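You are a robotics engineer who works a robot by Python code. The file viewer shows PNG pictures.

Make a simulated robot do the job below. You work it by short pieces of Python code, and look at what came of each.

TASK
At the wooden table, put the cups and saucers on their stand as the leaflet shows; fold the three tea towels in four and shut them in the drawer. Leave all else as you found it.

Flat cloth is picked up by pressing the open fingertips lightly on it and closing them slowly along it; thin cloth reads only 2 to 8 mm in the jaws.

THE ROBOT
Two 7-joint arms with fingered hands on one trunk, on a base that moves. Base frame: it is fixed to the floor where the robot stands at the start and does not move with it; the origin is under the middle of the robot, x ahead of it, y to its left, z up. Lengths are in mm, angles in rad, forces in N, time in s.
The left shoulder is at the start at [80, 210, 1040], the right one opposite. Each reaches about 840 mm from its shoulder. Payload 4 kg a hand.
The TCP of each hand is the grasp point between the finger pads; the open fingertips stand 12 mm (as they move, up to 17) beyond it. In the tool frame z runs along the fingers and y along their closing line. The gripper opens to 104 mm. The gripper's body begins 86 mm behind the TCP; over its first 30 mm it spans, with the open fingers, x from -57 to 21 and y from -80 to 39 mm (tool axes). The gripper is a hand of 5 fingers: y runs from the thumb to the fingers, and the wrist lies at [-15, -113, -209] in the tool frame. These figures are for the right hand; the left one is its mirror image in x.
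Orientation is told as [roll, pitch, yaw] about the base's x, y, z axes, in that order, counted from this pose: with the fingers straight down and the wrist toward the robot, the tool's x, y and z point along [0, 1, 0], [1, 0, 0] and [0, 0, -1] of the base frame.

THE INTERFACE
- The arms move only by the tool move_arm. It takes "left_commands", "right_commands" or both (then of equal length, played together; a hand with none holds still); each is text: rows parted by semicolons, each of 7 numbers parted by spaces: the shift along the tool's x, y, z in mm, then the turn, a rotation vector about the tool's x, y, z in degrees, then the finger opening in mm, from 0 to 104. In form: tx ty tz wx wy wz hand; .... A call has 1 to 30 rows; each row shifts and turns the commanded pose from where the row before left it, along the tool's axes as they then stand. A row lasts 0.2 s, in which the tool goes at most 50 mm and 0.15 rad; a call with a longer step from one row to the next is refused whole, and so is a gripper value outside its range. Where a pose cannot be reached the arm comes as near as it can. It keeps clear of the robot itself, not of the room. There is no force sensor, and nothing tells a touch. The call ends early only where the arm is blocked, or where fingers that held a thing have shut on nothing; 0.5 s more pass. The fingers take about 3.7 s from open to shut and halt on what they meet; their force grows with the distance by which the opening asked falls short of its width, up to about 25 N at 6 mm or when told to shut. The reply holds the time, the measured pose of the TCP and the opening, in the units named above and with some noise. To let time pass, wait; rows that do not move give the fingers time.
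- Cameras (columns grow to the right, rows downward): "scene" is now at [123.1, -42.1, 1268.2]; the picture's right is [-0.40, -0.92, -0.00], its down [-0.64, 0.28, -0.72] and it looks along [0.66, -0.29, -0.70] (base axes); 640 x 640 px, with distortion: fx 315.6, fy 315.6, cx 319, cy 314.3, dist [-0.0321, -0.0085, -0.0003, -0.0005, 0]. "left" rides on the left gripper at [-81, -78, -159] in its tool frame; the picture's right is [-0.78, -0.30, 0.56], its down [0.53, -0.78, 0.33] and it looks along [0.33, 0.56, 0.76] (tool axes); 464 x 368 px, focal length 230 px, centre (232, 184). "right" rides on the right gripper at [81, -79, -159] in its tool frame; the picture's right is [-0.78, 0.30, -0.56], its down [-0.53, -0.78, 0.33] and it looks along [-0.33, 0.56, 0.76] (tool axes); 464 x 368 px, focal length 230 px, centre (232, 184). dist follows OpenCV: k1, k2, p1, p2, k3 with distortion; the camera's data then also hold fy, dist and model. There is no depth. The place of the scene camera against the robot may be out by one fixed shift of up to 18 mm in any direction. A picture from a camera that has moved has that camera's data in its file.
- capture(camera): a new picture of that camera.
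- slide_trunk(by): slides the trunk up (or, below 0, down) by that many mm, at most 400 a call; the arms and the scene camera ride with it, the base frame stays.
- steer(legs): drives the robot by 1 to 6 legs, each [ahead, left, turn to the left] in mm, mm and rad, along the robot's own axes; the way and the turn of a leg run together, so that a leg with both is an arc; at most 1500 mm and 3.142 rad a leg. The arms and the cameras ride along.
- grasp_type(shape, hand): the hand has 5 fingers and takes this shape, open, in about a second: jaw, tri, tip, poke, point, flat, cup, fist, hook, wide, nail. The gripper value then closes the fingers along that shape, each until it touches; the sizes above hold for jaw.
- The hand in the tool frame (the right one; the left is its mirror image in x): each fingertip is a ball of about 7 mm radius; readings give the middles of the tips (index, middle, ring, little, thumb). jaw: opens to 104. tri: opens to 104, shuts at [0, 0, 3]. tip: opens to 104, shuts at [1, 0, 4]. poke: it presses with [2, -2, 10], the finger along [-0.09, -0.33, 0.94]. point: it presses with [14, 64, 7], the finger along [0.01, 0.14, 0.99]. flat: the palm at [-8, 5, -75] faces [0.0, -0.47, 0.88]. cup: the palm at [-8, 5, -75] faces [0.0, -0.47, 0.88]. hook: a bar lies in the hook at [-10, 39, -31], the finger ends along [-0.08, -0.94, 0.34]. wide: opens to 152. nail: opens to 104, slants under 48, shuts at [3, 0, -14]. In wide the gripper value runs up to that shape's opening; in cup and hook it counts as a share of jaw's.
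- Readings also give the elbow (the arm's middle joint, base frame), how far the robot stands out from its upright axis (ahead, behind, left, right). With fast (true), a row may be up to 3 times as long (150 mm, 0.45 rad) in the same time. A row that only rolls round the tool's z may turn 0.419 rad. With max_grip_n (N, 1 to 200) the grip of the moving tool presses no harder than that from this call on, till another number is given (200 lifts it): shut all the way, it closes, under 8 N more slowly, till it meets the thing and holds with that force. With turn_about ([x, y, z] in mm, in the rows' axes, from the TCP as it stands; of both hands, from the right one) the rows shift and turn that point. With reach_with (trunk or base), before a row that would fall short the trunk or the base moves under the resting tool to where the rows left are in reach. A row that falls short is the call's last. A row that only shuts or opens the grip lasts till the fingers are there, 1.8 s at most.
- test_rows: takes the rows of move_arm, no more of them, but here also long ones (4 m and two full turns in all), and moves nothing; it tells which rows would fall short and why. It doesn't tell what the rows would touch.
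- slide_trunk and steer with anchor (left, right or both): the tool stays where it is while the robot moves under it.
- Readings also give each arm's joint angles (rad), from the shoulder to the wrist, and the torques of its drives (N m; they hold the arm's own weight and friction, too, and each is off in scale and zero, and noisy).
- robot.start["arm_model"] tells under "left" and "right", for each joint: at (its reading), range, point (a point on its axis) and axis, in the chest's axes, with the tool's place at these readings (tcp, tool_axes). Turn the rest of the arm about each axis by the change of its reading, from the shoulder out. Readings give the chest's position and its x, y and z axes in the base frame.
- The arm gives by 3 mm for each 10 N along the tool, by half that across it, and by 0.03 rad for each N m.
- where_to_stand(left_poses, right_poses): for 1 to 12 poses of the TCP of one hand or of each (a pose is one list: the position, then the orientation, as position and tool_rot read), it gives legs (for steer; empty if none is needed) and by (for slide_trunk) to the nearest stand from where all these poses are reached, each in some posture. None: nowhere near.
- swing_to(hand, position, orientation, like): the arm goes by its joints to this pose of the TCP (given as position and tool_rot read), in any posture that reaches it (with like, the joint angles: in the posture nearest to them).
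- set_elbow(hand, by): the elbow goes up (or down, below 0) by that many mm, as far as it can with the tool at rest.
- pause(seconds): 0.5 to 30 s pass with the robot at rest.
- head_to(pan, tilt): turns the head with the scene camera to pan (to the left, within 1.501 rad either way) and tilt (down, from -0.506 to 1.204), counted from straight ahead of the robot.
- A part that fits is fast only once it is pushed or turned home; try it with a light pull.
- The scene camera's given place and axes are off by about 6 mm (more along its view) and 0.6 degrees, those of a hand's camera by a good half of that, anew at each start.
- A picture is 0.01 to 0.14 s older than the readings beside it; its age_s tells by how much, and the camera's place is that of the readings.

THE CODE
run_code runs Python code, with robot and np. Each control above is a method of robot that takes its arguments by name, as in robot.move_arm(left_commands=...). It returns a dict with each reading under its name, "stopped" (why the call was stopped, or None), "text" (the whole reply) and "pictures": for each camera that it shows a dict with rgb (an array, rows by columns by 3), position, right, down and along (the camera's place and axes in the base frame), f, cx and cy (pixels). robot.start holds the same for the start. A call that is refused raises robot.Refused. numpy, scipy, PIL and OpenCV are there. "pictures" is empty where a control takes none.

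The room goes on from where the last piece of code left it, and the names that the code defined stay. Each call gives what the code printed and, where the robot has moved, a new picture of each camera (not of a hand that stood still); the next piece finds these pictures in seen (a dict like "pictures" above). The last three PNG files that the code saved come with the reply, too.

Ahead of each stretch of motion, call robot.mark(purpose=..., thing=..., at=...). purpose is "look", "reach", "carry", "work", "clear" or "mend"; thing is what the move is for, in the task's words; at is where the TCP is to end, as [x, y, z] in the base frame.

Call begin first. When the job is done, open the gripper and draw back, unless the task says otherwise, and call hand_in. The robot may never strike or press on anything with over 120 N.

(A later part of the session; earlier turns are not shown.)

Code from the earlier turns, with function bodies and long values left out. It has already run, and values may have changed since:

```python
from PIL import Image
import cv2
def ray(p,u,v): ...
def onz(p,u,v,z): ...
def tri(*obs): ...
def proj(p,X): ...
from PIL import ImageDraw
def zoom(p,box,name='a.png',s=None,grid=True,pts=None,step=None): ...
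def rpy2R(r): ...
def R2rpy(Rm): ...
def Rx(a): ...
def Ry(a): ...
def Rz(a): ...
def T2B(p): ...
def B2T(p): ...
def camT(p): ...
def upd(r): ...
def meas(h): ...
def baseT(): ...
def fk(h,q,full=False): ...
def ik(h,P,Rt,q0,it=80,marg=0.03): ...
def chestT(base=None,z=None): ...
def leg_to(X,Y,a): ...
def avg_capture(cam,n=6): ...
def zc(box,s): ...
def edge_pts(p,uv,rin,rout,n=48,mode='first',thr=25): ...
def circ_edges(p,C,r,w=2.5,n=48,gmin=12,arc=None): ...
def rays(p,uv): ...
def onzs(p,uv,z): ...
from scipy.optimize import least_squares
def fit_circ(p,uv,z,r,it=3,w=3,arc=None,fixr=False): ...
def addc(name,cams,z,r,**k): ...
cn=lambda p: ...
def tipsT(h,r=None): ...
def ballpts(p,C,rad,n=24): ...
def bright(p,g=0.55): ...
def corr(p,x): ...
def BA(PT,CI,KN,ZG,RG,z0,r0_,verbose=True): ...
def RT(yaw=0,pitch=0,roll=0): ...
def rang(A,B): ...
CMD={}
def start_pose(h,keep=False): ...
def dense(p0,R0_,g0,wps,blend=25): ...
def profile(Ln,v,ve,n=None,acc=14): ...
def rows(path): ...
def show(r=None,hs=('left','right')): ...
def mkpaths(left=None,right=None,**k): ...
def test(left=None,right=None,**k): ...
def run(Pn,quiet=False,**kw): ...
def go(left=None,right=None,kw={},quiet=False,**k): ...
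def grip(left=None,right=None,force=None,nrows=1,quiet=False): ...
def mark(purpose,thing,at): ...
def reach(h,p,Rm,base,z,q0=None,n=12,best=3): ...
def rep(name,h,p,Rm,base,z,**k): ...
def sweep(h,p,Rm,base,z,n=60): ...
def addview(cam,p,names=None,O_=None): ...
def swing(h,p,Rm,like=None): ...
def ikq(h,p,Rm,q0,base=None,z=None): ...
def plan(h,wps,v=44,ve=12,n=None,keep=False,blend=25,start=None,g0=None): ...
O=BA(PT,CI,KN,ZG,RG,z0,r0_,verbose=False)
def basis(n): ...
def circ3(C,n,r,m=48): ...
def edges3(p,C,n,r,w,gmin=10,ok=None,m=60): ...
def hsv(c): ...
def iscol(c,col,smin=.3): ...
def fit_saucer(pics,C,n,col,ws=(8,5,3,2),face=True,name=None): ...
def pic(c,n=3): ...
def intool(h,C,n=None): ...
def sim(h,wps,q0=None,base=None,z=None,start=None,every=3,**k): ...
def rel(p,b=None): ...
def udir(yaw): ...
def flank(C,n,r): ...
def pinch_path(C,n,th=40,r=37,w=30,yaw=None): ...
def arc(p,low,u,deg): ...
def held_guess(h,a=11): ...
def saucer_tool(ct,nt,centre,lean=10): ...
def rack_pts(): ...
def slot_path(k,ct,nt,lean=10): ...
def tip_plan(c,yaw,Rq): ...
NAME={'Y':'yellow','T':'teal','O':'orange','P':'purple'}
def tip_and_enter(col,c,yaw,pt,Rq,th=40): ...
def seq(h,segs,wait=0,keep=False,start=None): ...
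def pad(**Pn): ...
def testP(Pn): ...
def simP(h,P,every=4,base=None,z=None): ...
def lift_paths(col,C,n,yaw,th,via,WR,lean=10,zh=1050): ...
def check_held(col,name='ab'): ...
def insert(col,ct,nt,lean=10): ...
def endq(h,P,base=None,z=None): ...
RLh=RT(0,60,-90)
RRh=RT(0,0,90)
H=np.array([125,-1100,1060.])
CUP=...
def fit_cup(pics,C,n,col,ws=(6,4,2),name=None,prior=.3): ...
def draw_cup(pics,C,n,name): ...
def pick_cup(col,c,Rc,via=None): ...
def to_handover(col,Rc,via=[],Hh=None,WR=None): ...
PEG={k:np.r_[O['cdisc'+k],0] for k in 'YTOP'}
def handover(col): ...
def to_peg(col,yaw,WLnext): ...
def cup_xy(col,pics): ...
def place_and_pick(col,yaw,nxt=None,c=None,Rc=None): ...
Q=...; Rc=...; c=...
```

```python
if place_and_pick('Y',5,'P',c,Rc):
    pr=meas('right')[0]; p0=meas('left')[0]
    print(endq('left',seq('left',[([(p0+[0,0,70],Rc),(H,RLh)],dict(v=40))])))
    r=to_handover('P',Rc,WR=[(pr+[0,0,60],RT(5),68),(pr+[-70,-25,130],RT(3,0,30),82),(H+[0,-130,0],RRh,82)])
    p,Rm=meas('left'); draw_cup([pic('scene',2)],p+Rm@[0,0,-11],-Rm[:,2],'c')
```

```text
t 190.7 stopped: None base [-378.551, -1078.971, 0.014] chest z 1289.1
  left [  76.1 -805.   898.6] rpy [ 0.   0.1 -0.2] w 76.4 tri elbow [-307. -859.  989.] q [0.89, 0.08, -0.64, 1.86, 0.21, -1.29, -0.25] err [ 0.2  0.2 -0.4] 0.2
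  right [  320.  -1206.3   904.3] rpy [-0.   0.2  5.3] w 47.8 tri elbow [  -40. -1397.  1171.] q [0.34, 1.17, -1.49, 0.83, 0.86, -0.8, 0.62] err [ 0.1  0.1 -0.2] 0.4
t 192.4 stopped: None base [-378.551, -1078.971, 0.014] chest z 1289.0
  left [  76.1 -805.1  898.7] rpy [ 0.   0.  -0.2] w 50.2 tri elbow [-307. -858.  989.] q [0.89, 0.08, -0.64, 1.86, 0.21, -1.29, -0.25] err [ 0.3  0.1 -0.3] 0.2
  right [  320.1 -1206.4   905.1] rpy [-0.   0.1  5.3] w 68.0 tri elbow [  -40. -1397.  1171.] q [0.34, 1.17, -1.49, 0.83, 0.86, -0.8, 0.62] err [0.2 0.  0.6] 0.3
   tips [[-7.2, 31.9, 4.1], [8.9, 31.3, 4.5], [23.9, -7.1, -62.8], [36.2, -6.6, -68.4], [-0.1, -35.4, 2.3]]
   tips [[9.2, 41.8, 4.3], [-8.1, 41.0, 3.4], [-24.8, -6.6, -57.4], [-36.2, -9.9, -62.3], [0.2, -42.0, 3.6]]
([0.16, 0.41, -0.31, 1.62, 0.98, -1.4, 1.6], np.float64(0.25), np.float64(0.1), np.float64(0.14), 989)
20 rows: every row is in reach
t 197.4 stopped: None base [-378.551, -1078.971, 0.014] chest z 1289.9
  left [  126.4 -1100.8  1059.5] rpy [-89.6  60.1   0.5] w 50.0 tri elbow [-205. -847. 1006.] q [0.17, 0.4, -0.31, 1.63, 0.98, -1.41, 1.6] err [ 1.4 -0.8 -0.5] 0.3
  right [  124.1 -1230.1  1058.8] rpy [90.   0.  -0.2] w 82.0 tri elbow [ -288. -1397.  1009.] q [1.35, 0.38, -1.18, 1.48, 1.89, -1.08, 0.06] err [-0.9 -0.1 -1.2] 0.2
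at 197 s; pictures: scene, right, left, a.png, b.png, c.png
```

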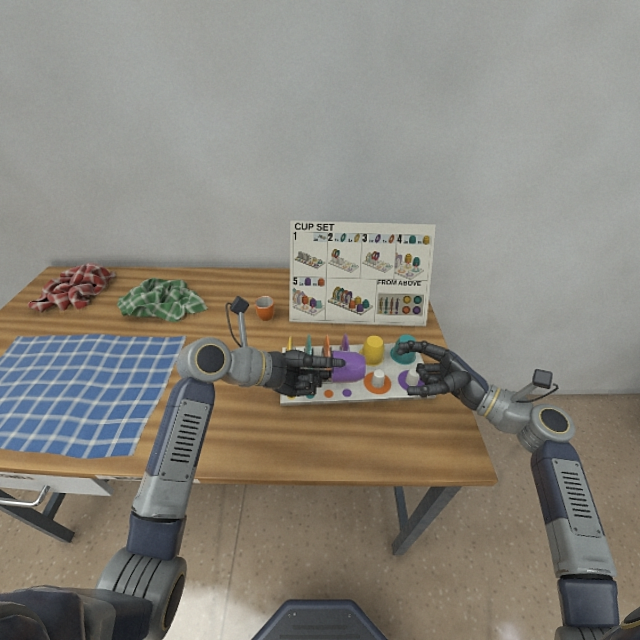

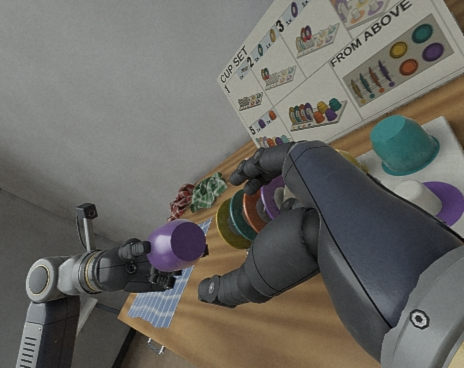

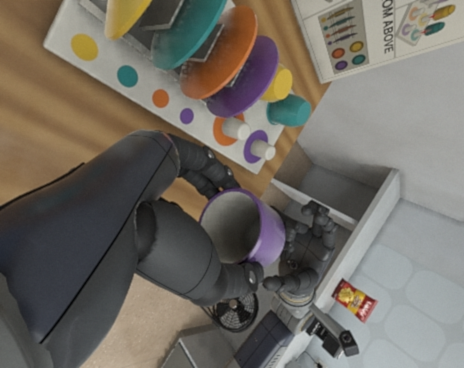

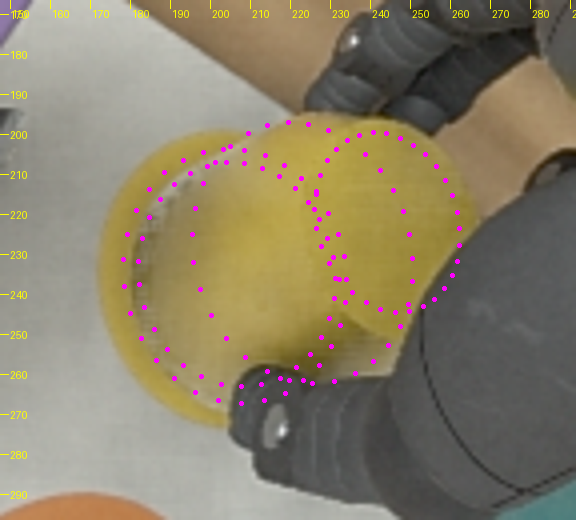

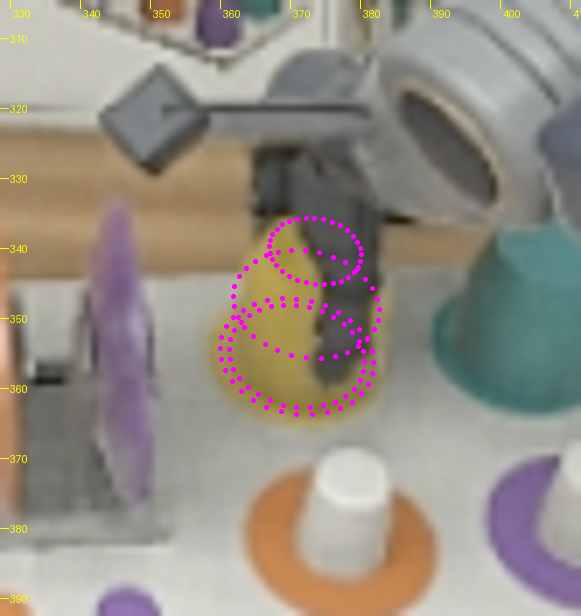

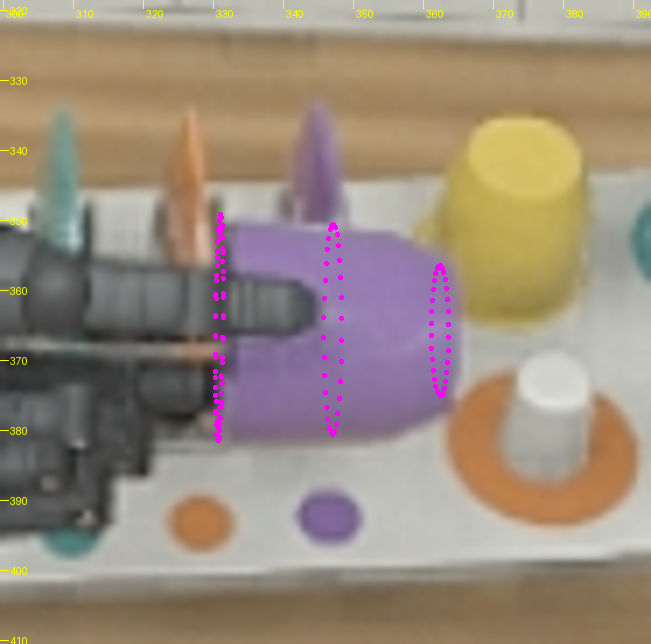

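```python
if handover('P'):
    r=to_peg('P',48,[((200,-930,1060),RT(-5,10,-35),82),((352,-895,985),RT(-8),82)])
    if r and not r['stopped']:
        p,Rm=meas('right'); Q={c:pic(c,2) for c in ('right','scene','left')}
        draw_cup([Q['right'],Q['scene']],p+Rm@[0,0,38],Rm[:,2],'ab')
```

```text
t 200.8 stopped: None base [-378.551, -1078.971, 0.014] chest z 1289.1
  right [  126.1 -1127.   1060.4] rpy [90.   0.   0.1] w 47.8 tri elbow [ -284. -1372.  1000.] q [1.22, 0.29, -1.29, 1.58, 1.77, -0.83, 0.12] err [0.1 0.8 0.1] 0.1
   tips [[8.6, 29.7, 3.6], [-9.0, 30.0, 4.5], [-24.6, -6.3, -62.4], [-35.9, -7.1, -68.3], [-0.5, -34.0, 3.1]]
20 rows: every row is in reach
t 207.6 stopped: None base [-378.551, -1078.971, 0.014] chest z 1288.9
  right [  238.8 -1300.2   962.5] rpy [-0.1 -0.2 47.9] w 47.6 tri elbow [ -115. -1493.  1158.] q [0.79, 1.14, -1.31, 1.11, 1.45, -1.05, -0.66] err [ 0.4 -0.   0.5] 0.3
  left [ 351.7 -894.3  985.1] rpy [ 0.  -0.1 -7.9] w 82.4 tri elbow [ -51. -798. 1139.] q [0.22, 1.1, -0.65, 0.73, 0.54, -1.06, 0.05] err [-0.3  0.7  0.1] 0.1
at 208 s; pictures: scene, right, left, a.png, b.png
```

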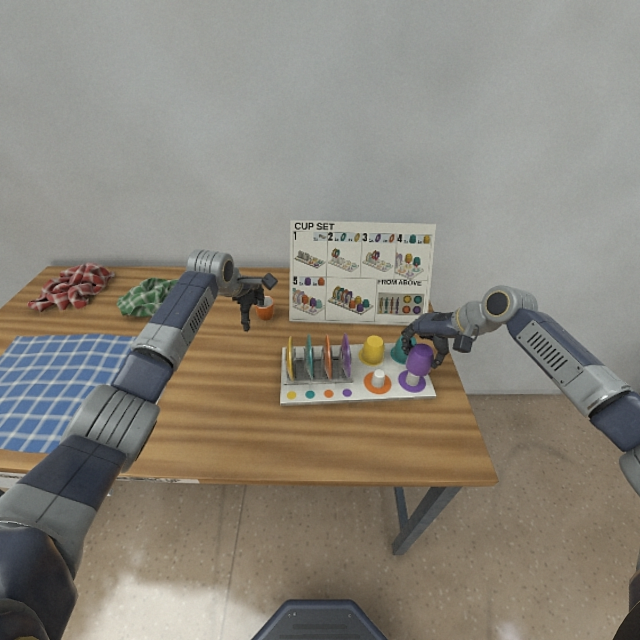

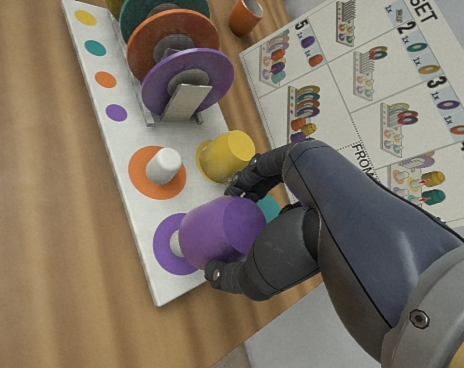

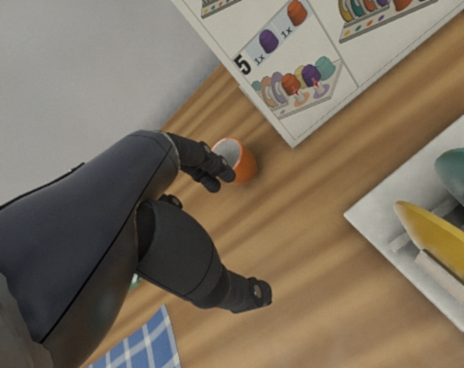

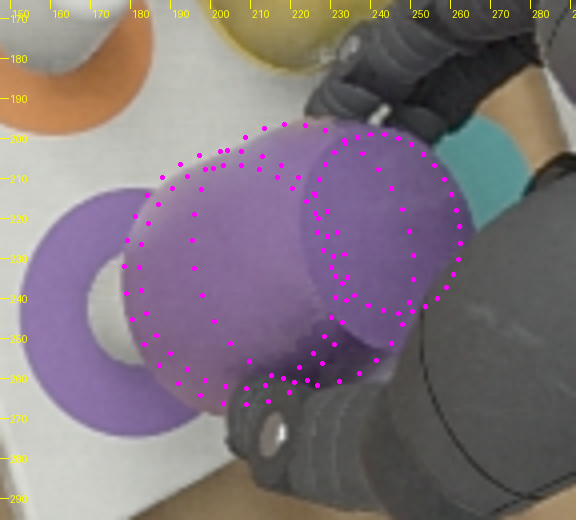

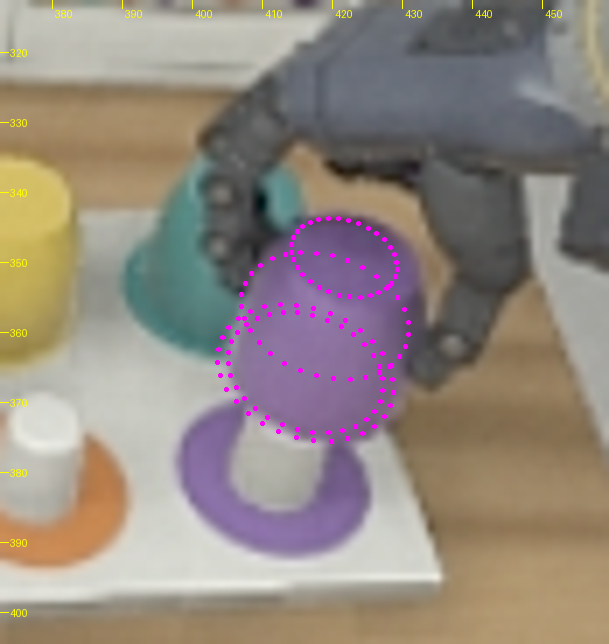

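```python
if place_and_pick('P',48):
    pr=meas('right')[0]; H=np.array([125,-1100,1090.])
    W=[(pr+[0,0,62],RT(48),68),(pr+[-45,10,130],RT(30,0,30),82),(H+[0,-130,0],RRh,82)]
    PR=seq('right',[(W,dict(v=44))])
    if testP({'right':PR}):
        run({'right':PR}); mark('reach','orange cup',CUP['O']+[0,0,-10])
        r=upd(robot.steer(legs=[leg_to(-238,-1080,0.012)])); CMD.clear(); H=H+[140,0,0]; show()
        Rc=RT(-8); W=[(CUP['O']+[0,0,30],Rc,82)]; test(left=W+[(CUP['O']+[0,0,-11],Rc,82)]); go(left=W)
        Q={c:pic(c,2) for c in ('right','scene','left')}; c=cup_xy('O',[Q['left']]); draw_cup([Q['left']],np.r_[c,912],np.array([0,0,1.]),'c')
```

```text
t 209.0 stopped: None base [-378.551, -1078.971, 0.014] chest z 1288.9
  right [  238.6 -1300.4   904.8] rpy [-0.1 -0.2 47.9] w 47.6 tri elbow [ -119. -1477.  1131.] q [0.76, 1.03, -1.32, 1.01, 1.42, -0.97, -0.77] err [ 0.2 -0.2  0.3] 0.3
t 210.9 stopped: None base [-378.551, -1078.971, 0.014] chest z 1288.9
  right [  238.5 -1300.1   905.4] rpy [-0.1 -0.2 47.9] w 68.0 tri elbow [ -119. -1477.  1131.] q [0.76, 1.03, -1.32, 1.01, 1.42, -0.97, -0.76] err [0.1 0.1 0.9] 0.3
   tips [[9.6, 40.3, 3.8], [-8.7, 41.2, 3.5], [-25.0, -7.3, -55.9], [-35.7, -7.9, -62.3], [0.0, -41.7, 2.0]]
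18 rows: every row is in reach
t 215.5 stopped: None base [-378.551, -1078.971, 0.014] chest z 1289.1
  right [  125.1 -1230.4  1089.6] rpy [89.6  0.4  0.1] w 82.2 tri elbow [ -283. -1411.  1014.] q [1.34, 0.43, -1.16, 1.56, 1.87, -1.06, 0.18] err [ 0.1 -0.4 -0.4] 0.6
t 217.6 stopped: None base [-238.519, -1083.039, 0.018] chest z 1289.1
  left [ 491.1 -894.5  985.2] rpy [-0.1 -0.1 -7.8] w 82.4 tri elbow [  88. -799. 1140.] q [0.22, 1.1, -0.65, 0.72, 0.54, -1.06, 0.05] err  
  right [  265.7 -1230.8  1089. ] rpy [89.6  0.4  0.2] w 82.2 tri elbow [ -143. -1411.  1014.] q [1.33, 0.43, -1.16, 1.56, 1.88, -1.06, 0.18] err  
5 rows: every row is in reach
left fingertips at the last pose, as now bent (base frame): [[969.0, -960.0, 895.0], [976.0, -944.0, 895.0], [931.0, -908.0, 954.0], [935.0, -896.0, 961.0], [883.0, -914.0, 896.0]]
t 218.6 stopped: None base [-238.519, -1083.039, 0.018] chest z 1289.1
  left [ 491.5 -894.8  939.3] rpy [-0.1  0.  -7.8] w 82.4 tri elbow [  83. -808. 1128.] q [0.19, 1.06, -0.64, 0.63, 0.54, -0.94, 0.02] err [-0.5  0.2 -0.7] 0.2
O [ 491.3 -896.3   25.9] 50
at 219 s; pictures: scene, right, left, a.png, b.png, c.png
```

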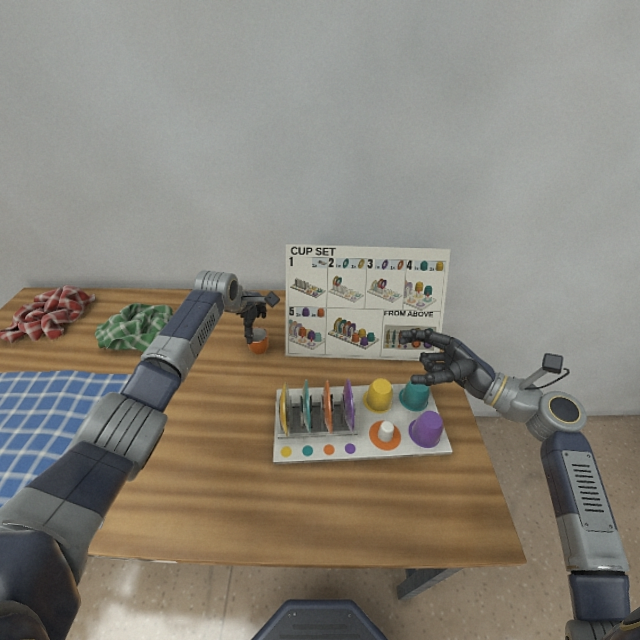

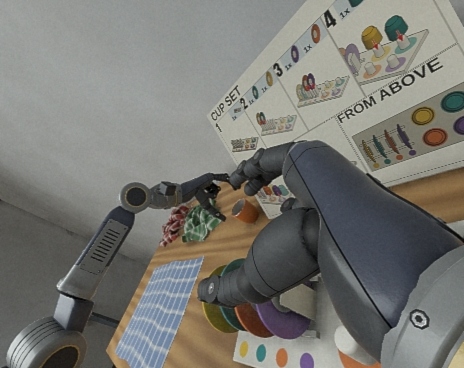

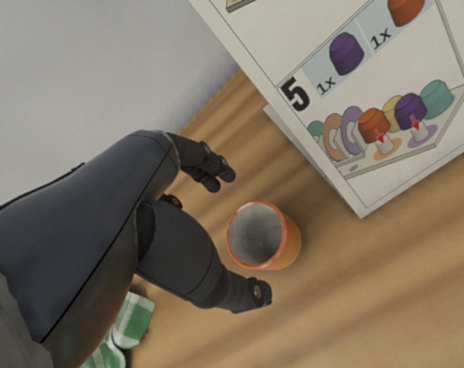

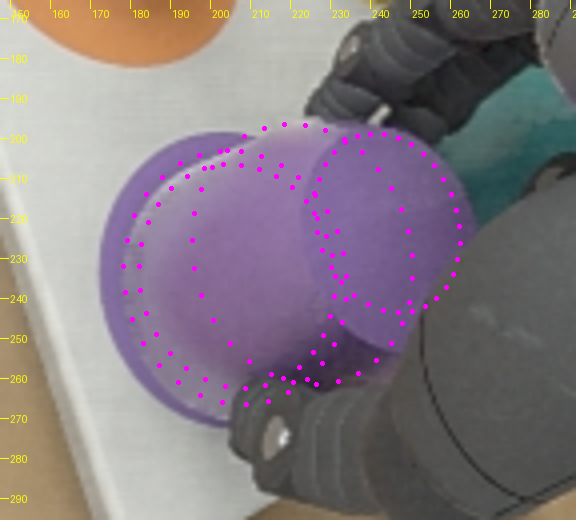

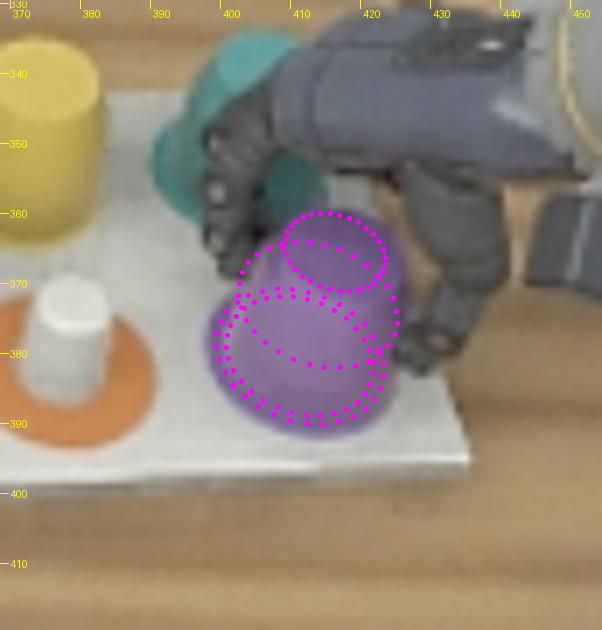

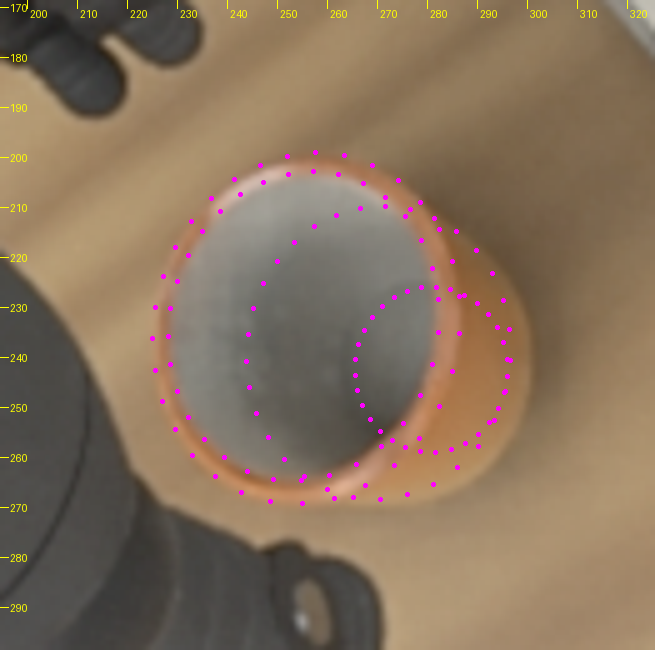

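```python
r=pick_cup('O',c,Rc)
if 45<r['left_gripper_width']<62:
    r=to_handover('O',Rc,via=[((370,-930,1070),RT(-5,15,-30))])
    p,Rm=meas('left'); draw_cup([pic('scene',2)],p+Rm@[0,0,-11],-Rm[:,2],'c')
    if r and not r['stopped'] and handover('O'):
        pr=meas('right')[0]; hov=PEG['O']+[0,0,962]
        print(endq('right',seq('right',[([(pr+[0,-45,0],RRh),(hov+[-10,-5,55],RT(-36)),(hov,RT(-36))],dict(v=40,blend=15))])))
        r=to_peg('O',-36,[((230,-850,1090),RT(-5,10,-30),82),((215,-800,1060),RT(-5),82)])
        p,Rm=meas('right'); Q={c:pic(c,2) for c in ('right','scene')}
        draw_cup([Q['right'],Q['scene']],p+Rm@[0,0,38],Rm[:,2],'ab')
```

```text
t 221.5 stopped: None base [-238.519, -1083.039, 0.018] chest z 1289.1
  left [ 492.  -896.1  899.7] rpy [ 0.   0.  -8.3] w 49.8 tri elbow [  82. -817. 1123.] q [0.16, 1.04, -0.63, 0.52, 0.55, -0.83, -0.03] err [0.7 0.2 0.7] 0.3
   tips [[-8.4, 30.5, 3.9], [8.2, 30.9, 4.0], [24.4, -7.2, -62.8], [37.0, -7.0, -68.4], [-0.6, -36.0, 2.6]]
21 rows: every row is in reach
t 226.3 stopped: None base [-238.519, -1083.039, 0.018] chest z 1289.3
  left [  264.9 -1101.   1089.6] rpy [-89.8  59.9   0.1] w 49.6 tri elbow [ -52. -857. 1010.] q [0.08, 0.44, -0.2, 1.68, 0.95, -1.49, 1.65] err [-0.1 -1.  -0.4] 0.2
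t 229.5 stopped: None base [-238.519, -1083.039, 0.018] chest z 1288.9
  right [  264.1 -1128.   1090.8] rpy [89.7  0.   0.2] w 48.0 tri elbow [ -138. -1380.  1002.] q [1.19, 0.32, -1.26, 1.67, 1.69, -0.82, 0.26] err [-0.3 -0.   0.4] 0.4
   tips [[9.2, 29.4, 4.1], [-9.1, 29.0, 4.4], [-24.8, -8.5, -61.8], [-36.2, -8.4, -67.2], [-0.1, -33.2, 2.4]]
([0.58, 1.12, -1.69, 1.81, 0.49, -1.77, 1.85], np.float64(0.12), np.float64(0.2), np.float64(0.25), 1005)
20 rows: every row is in reach
t 236.3 stopped: None base [-238.519, -1083.039, 0.018] chest z 1289.6
  right [  232.1 -1211.5   962.1] rpy [  0.    0.  -36.2] w 47.6 tri elbow [   31. -1432.  1100.] q [0.58, 0.89, -1.51, 1.83, 0.25, -1.87, 1.64] err [-0.1  1.   0.1] 0.2
  left [ 213.7 -800.  1060.3] rpy [-0.2  0.3 -4.8] w 83.2 tri elbow [ -82. -732. 1036.] q [0.95, 0.61, -0.74, 2.04, 0.57, -1.78, 0.06] err [-1.3 -0.   0.3] 0.4
at 236 s; pictures: scene, right, left, c.png, a.png, b.png
```

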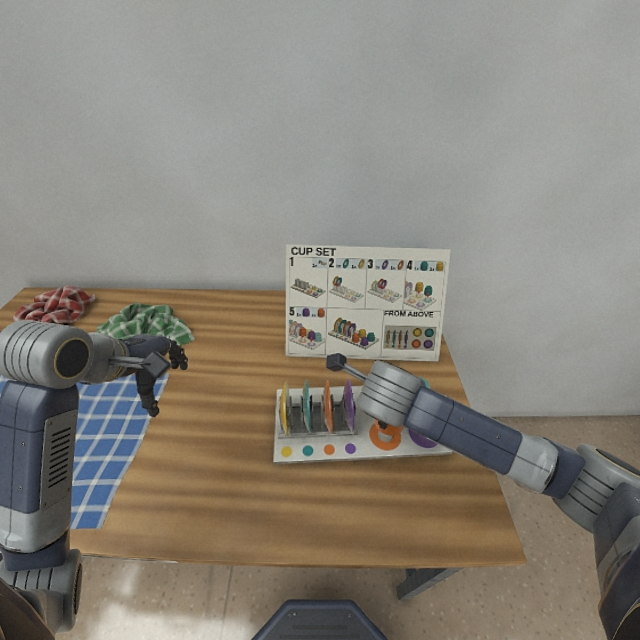

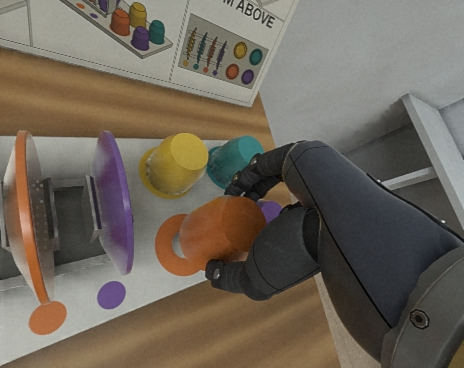

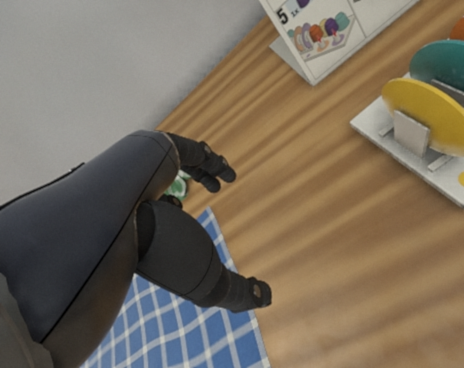

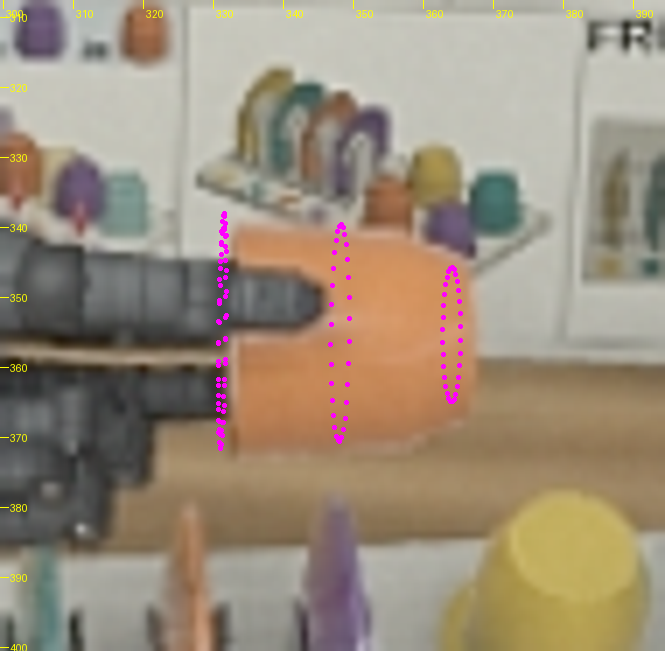

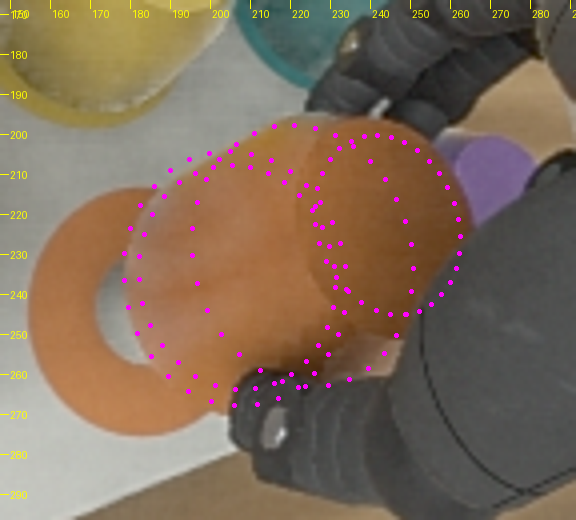

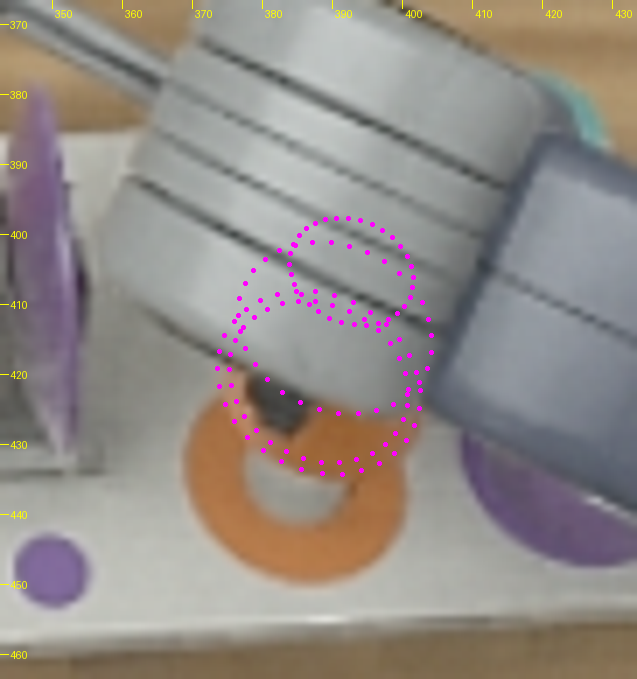

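```python
if place_and_pick('O',-36):
    pr=meas('right')[0]
    W=[(pr+[0,0,62],RT(-36),68),((215,-1370,1070),RT(25),45)]
    PR=seq('right',[(W,dict(v=44))]); print(endq('right',PR))
    if testP({'right':PR}): run({'right':PR})
    Q={c:pic(c,3) for c in ('right','scene')}
    zoom(Q['scene'],(260,235,470,475),'a.png',s=5,grid=False); zoom(bright(Q['right'],.8),(0,0,300,300),'b.png',s=4,grid=False)
```

```text
t 237.6 stopped: None base [-238.519, -1083.039, 0.018] chest z 1289.8
  right [  232.7 -1212.7   904.5] rpy [  0.1   0.  -36.3] w 47.2 tri elbow [   11. -1433.  1083.] q [0.63, 0.8, -1.64, 1.73, 0.16, -1.72, 1.68] err [ 0.5 -0.2 -0. ] 0.3
t 239.5 stopped: None base [-238.519, -1083.039, 0.018] chest z 1289.8
  right [  232.5 -1212.7   904.6] rpy [  0.1   0.  -36.3] w 70.6 tri elbow [   12. -1433.  1083.] q [0.63, 0.8, -1.64, 1.73, 0.16, -1.72, 1.68] err [ 0.3 -0.1  0.1] 0.3
   tips [[8.6, 40.7, 4.4], [-9.9, 41.2, 3.9], [-24.9, -6.9, -55.8], [-35.2, -8.4, -61.8], [-0.5, -42.3, 3.2]]
([1.44, 1.25, -1.39, 1.93, 1.32, -1.2, 0.01], np.float64(0.17), np.float64(0.0), np.float64(0.21), 1088)
13 rows: every row is in reach
t 243.2 stopped: None base [-238.519, -1083.039, 0.018] chest z 1289.0
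  right [  215.3 -1370.1  1069. ] rpy [ 0.2  0.1 25.2] w 44.6 tri elbow [ -132. -1574.  1188.] q [1.44, 1.24, -1.38, 1.94, 1.32, -1.22, 0.01] err [ 0.3 -0.1 -1. ] 0.3
at 243 s; pictures: scene, right, a.png, b.png
```

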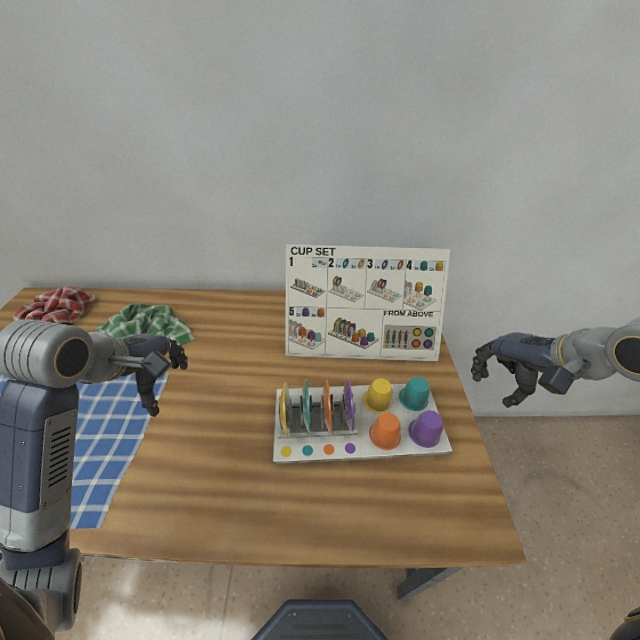

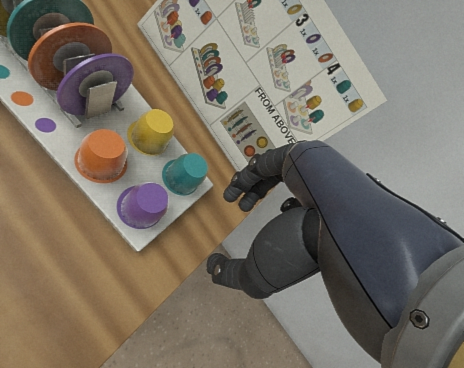

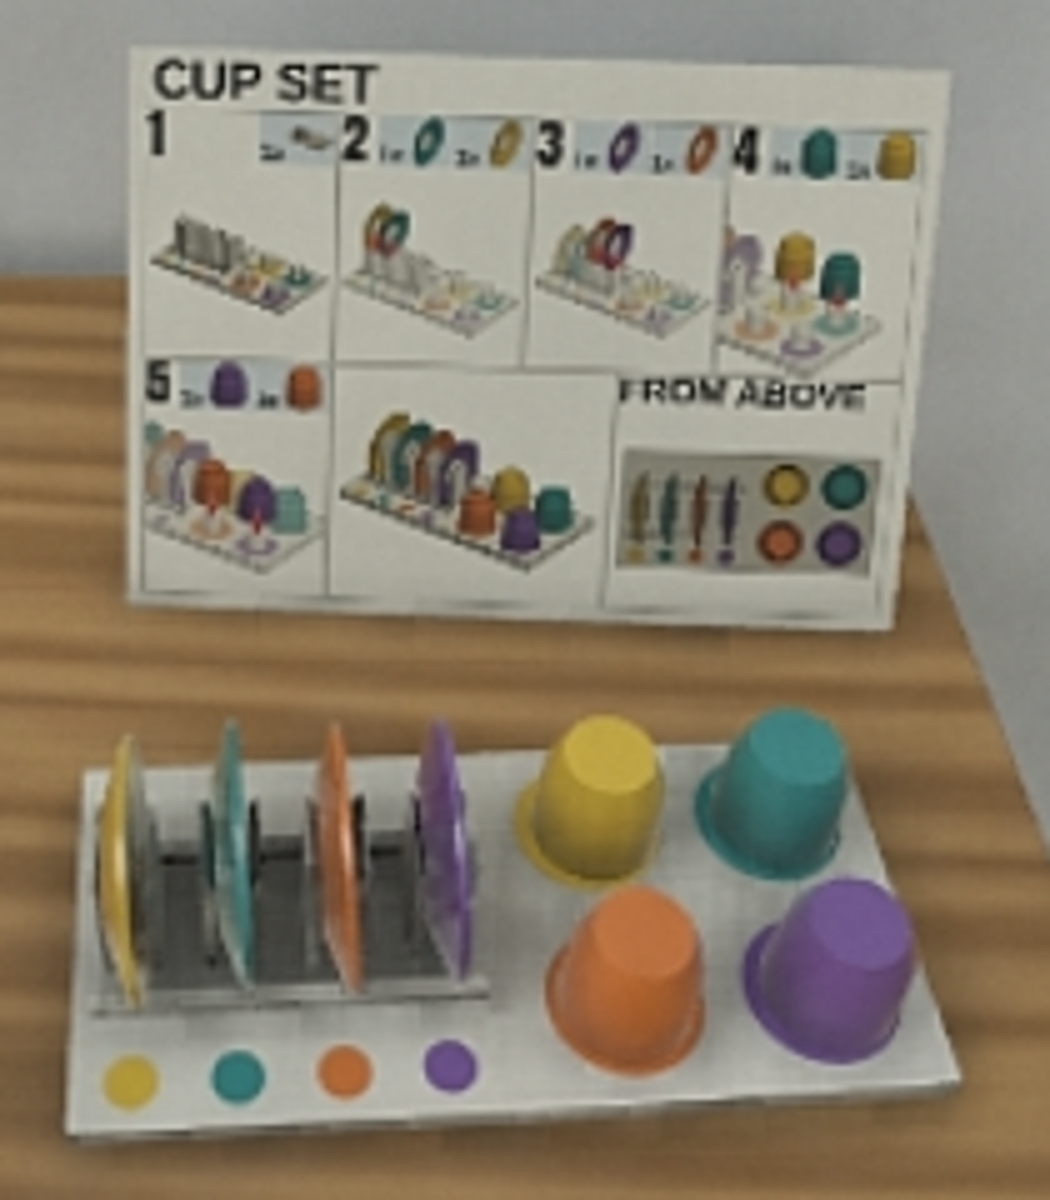

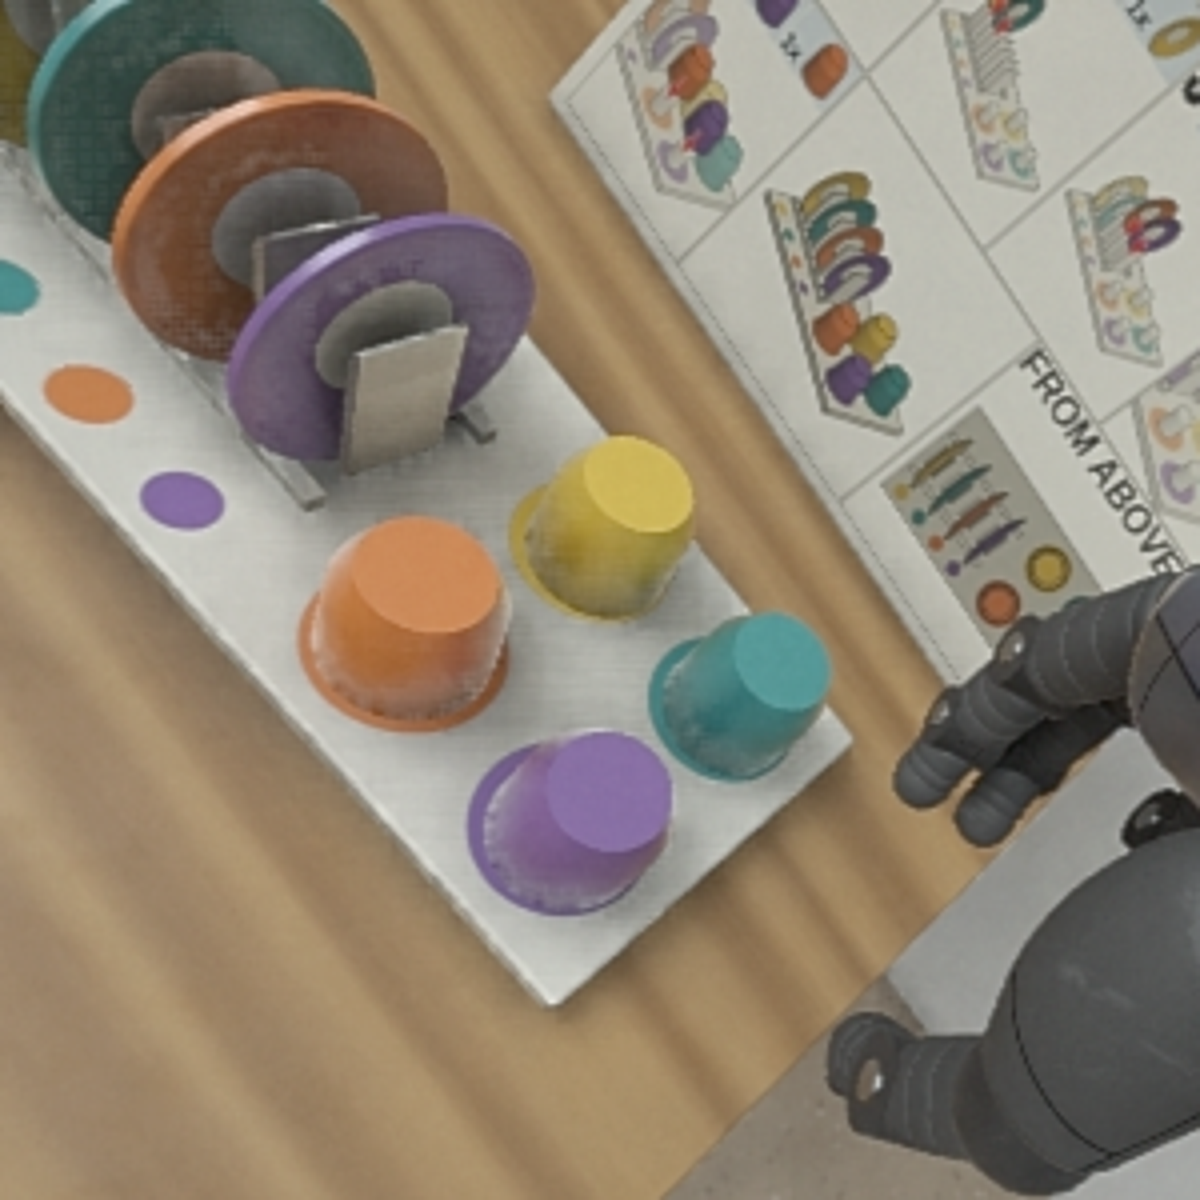

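```python
mark('reach','blue tea towel',(60,-180,860))
r=upd(robot.steer(legs=[leg_to(-285,-405,0)])); CMD.clear(); show()
ZT=851.5
def topview(p,name='a.png',box=(-60,780,-960,40),z=ZT,s=1.2,pts=None,step=50,g=.85):
    X0,X1,Y0,Y1=box; h=int((X1-X0)*s); w=int((Y1-Y0)*s)
    YY,XX=np.meshgrid(Y1-(np.arange(w)+.5)/s,X1-(np.arange(h)+.5)/s)
    Pw=np.stack([XX.ravel(),YY.ravel(),np.full(XX.size,z)],1); uv=proj(p,Pw); bad=(Pw-p['position'])@p['along']<10; uv[bad]=-99
    uv=uv.reshape(h,w,2).astype(np.float32)
    im=cv2.remap(p['rgb'],uv[...,0],uv[...,1],cv2.INTER_CUBIC); raw=im.copy()
    im=Image.fromarray((255*(im/255.)**g).astype(np.uint8)); d=ImageDraw.Draw(im)
    for X in range(int(np.ceil(X0/step)*step),int(X1),step):
        v=(X1-X)*s; d.line([0,v,8,v],fill=(255,255,0)); d.text((10,v-5),str(X),fill=(255,255,0))
        for Y in range(int(np.ceil(Y0/step)*step),int(Y1),step):
            u_=(Y1-Y)*s; d.line([u_-2,v,u_+2,v],fill=(255,255,0)); d.line([u_,v-2,u_,v+2],fill=(255,255,0))
    for Y in range(int(np.ceil(Y0/step)*step),int(Y1),step):
        u_=(Y1-Y)*s; d.line([u_,0,u_,8],fill=(255,255,0)); d.text((u_-10,10),str(Y),fill=(255,255,0))
    if pts is not None:
        for q in pts: u_=(Y1-q[1])*s; v=(X1-q[0])*s; d.ellipse([u_-3,v-3,u_+3,v+3],fill=(255,0,255))
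    if name: im.save(name)
    return raw
Q={c:pic(c,4) for c in ('scene','left','right')}
topview(Q['scene'],z=853); zoom(Q['scene'],(120,270,520,370),'b.png',s=3)
```

```text
t 247.5 stopped: None base [-286.638, -390.882, 0.003] chest z 1289.0
  left [ 170.7 -114.9 1060.4] rpy [-0.2  0.3 -5.6] w 83.2 tri elbow [-123.  -42. 1036.] q [0.95, 0.61, -0.74, 2.04, 0.57, -1.78, 0.06] err  
  right [ 164.7 -684.2 1069.1] rpy [ 0.2  0.1 24.5] w 44.6 tri elbow [-185. -884. 1188.] q [1.44, 1.24, -1.38, 1.94, 1.32, -1.22, 0.01] err
at 248 s; pictures: scene, right, left, a.png, b.png
```

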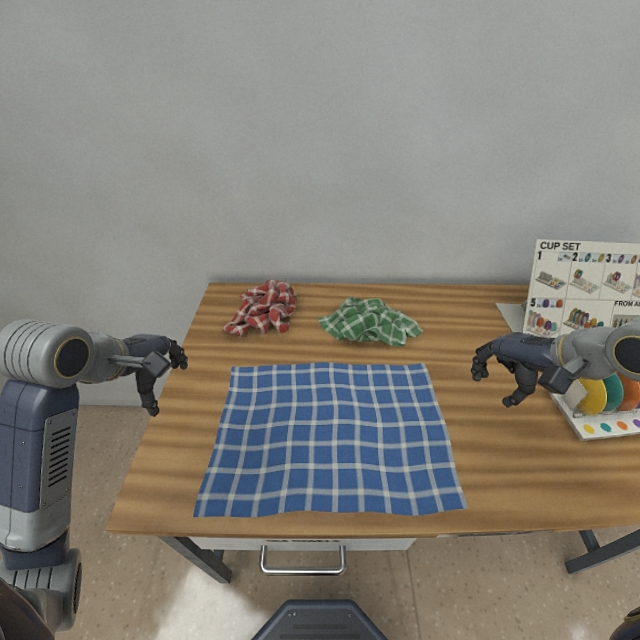

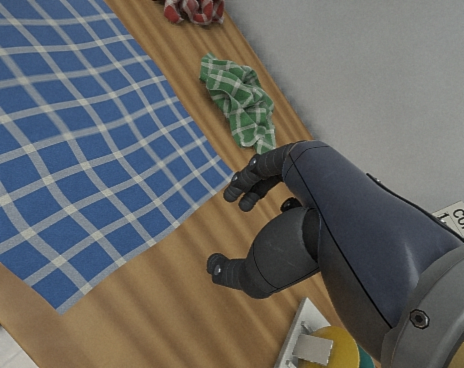

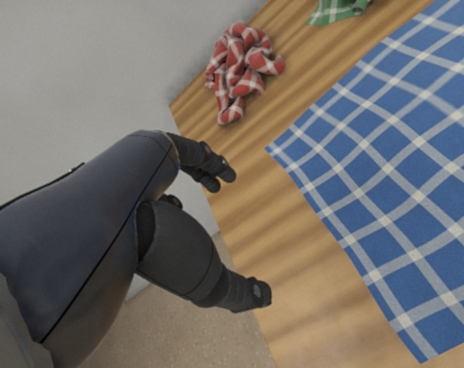

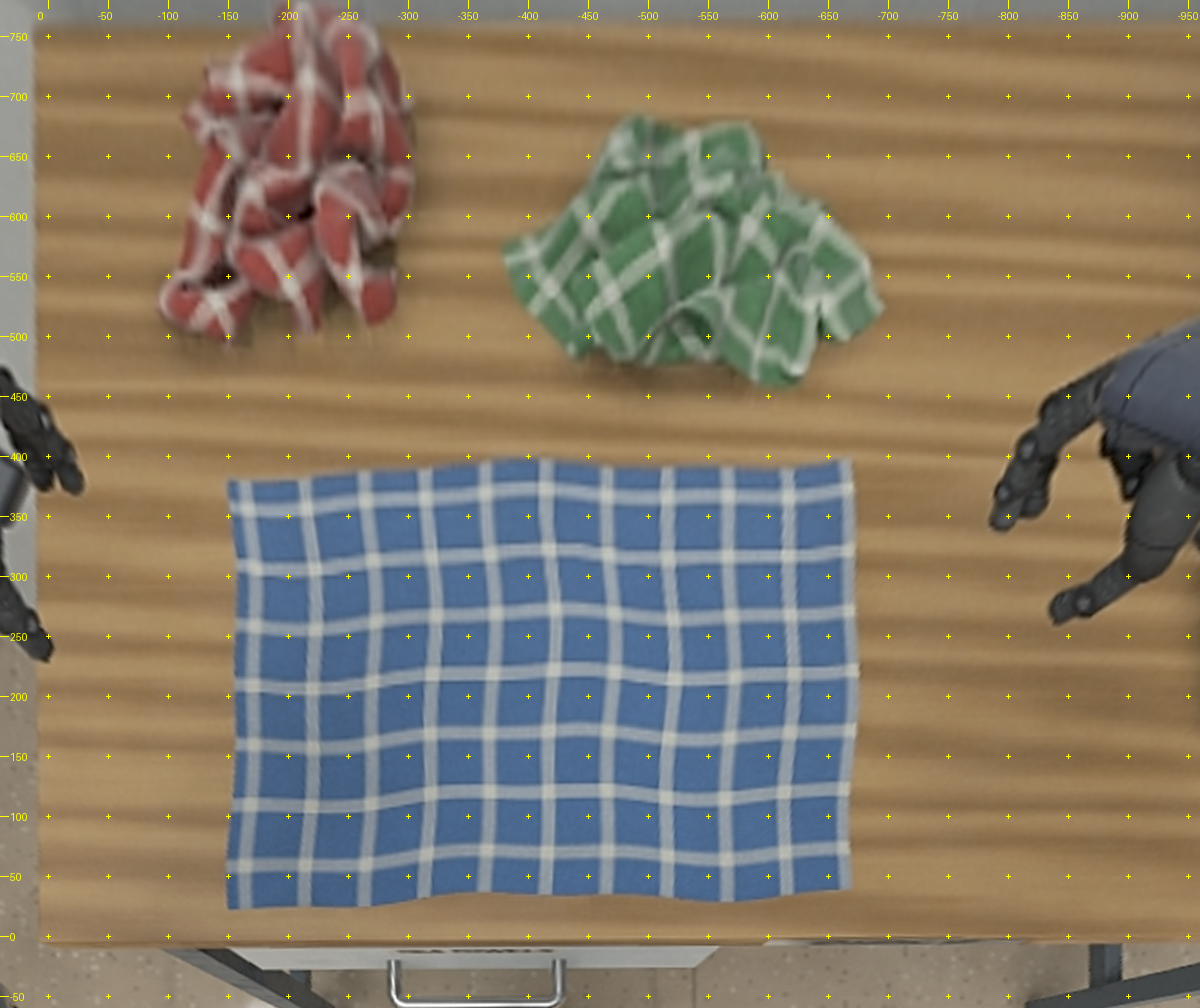

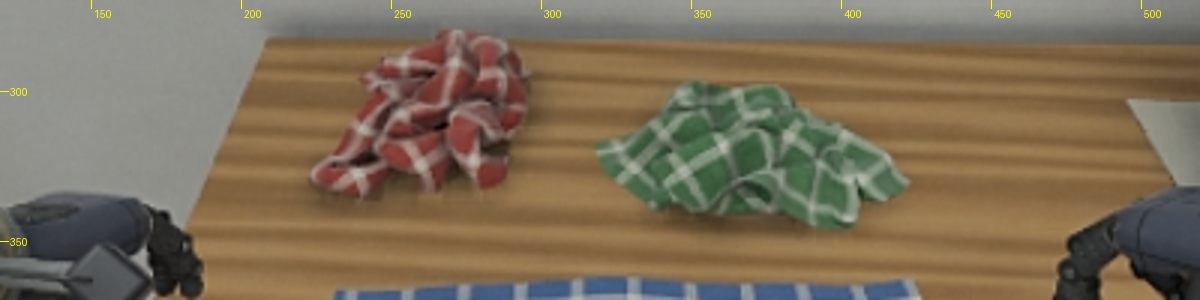

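```python
def corner_pose(c,yaw,w=38,margin=9,z=861.5): return np.array([c[0],c[1],z])+(margin+w/2+7)*udir(yaw)
cNL,cNR=np.array([22,-149.]),np.array([40,-669.]); cFL,cFR=np.array([380,-150.]),np.array([397,-669.])
gL,gR=corner_pose(cNL,-42),corner_pose(cNR,44)
WL=[(gL+[10,0,75],RT(-42),38),(gL+[0,0,22],RT(-42),38)]; WR=[(gR+[10,0,75],RT(44),38),(gR+[0,0,22],RT(44),38)]
Pn=mkpaths(WL,WR); print(endq('left',Pn['left']),endq('right',Pn['right']))
mark('reach','blue tea towel: near corners',gL)
if testP(Pn):
    run(Pn); Q={c:pic(c,2) for c in ('left','right')}
    topview(Q['left'],'a.png',box=(-30,130,-260,-100),z=853,s=5,step=20,pts=tipsT('left')[[0,1,4]])
    topview(Q['right'],'b.png',box=(-10,150,-720,-560),z=853,s=5,step=20,pts=tipsT('right')[[0,1,4]])
```

```text
([1.38, -0.3, -0.73, 2.03, 0.44, -1.68, -1.34], np.float64(0.23), np.float64(0.1), np.float64(0.26), 989) ([1.83, 0.95, -2.03, 1.91, 1.2, -0.87, -0.63], np.float64(0.04), np.float64(0.2), np.float64(0.12), 1118)
9 rows: every row is in reach
t 250.3 stopped: None base [-286.664, -390.786, 0.003] chest z 1289.3
  left [  48.4 -173.9  883.5] rpy [  0.    0.3 -41.7] w 38.2 tri elbow [-244. -277. 1007.] q [1.32, -0.29, -0.68, 2.03, 0.45, -1.67, -1.33] err [ 0.4 -1.5 -0. ] 0.4
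  right [  65.5 -645.3  884.2] rpy [ 0.1 -0.2 43.8] w 38.4 tri elbow [-276. -858. 1150.] q [1.78, 1.05, -2.09, 1.93, 1.23, -0.76, -0.56] err [ 0.3 -0.6  0.7] 0.3
at 250 s; pictures: scene, right, left, a.png, b.png
```

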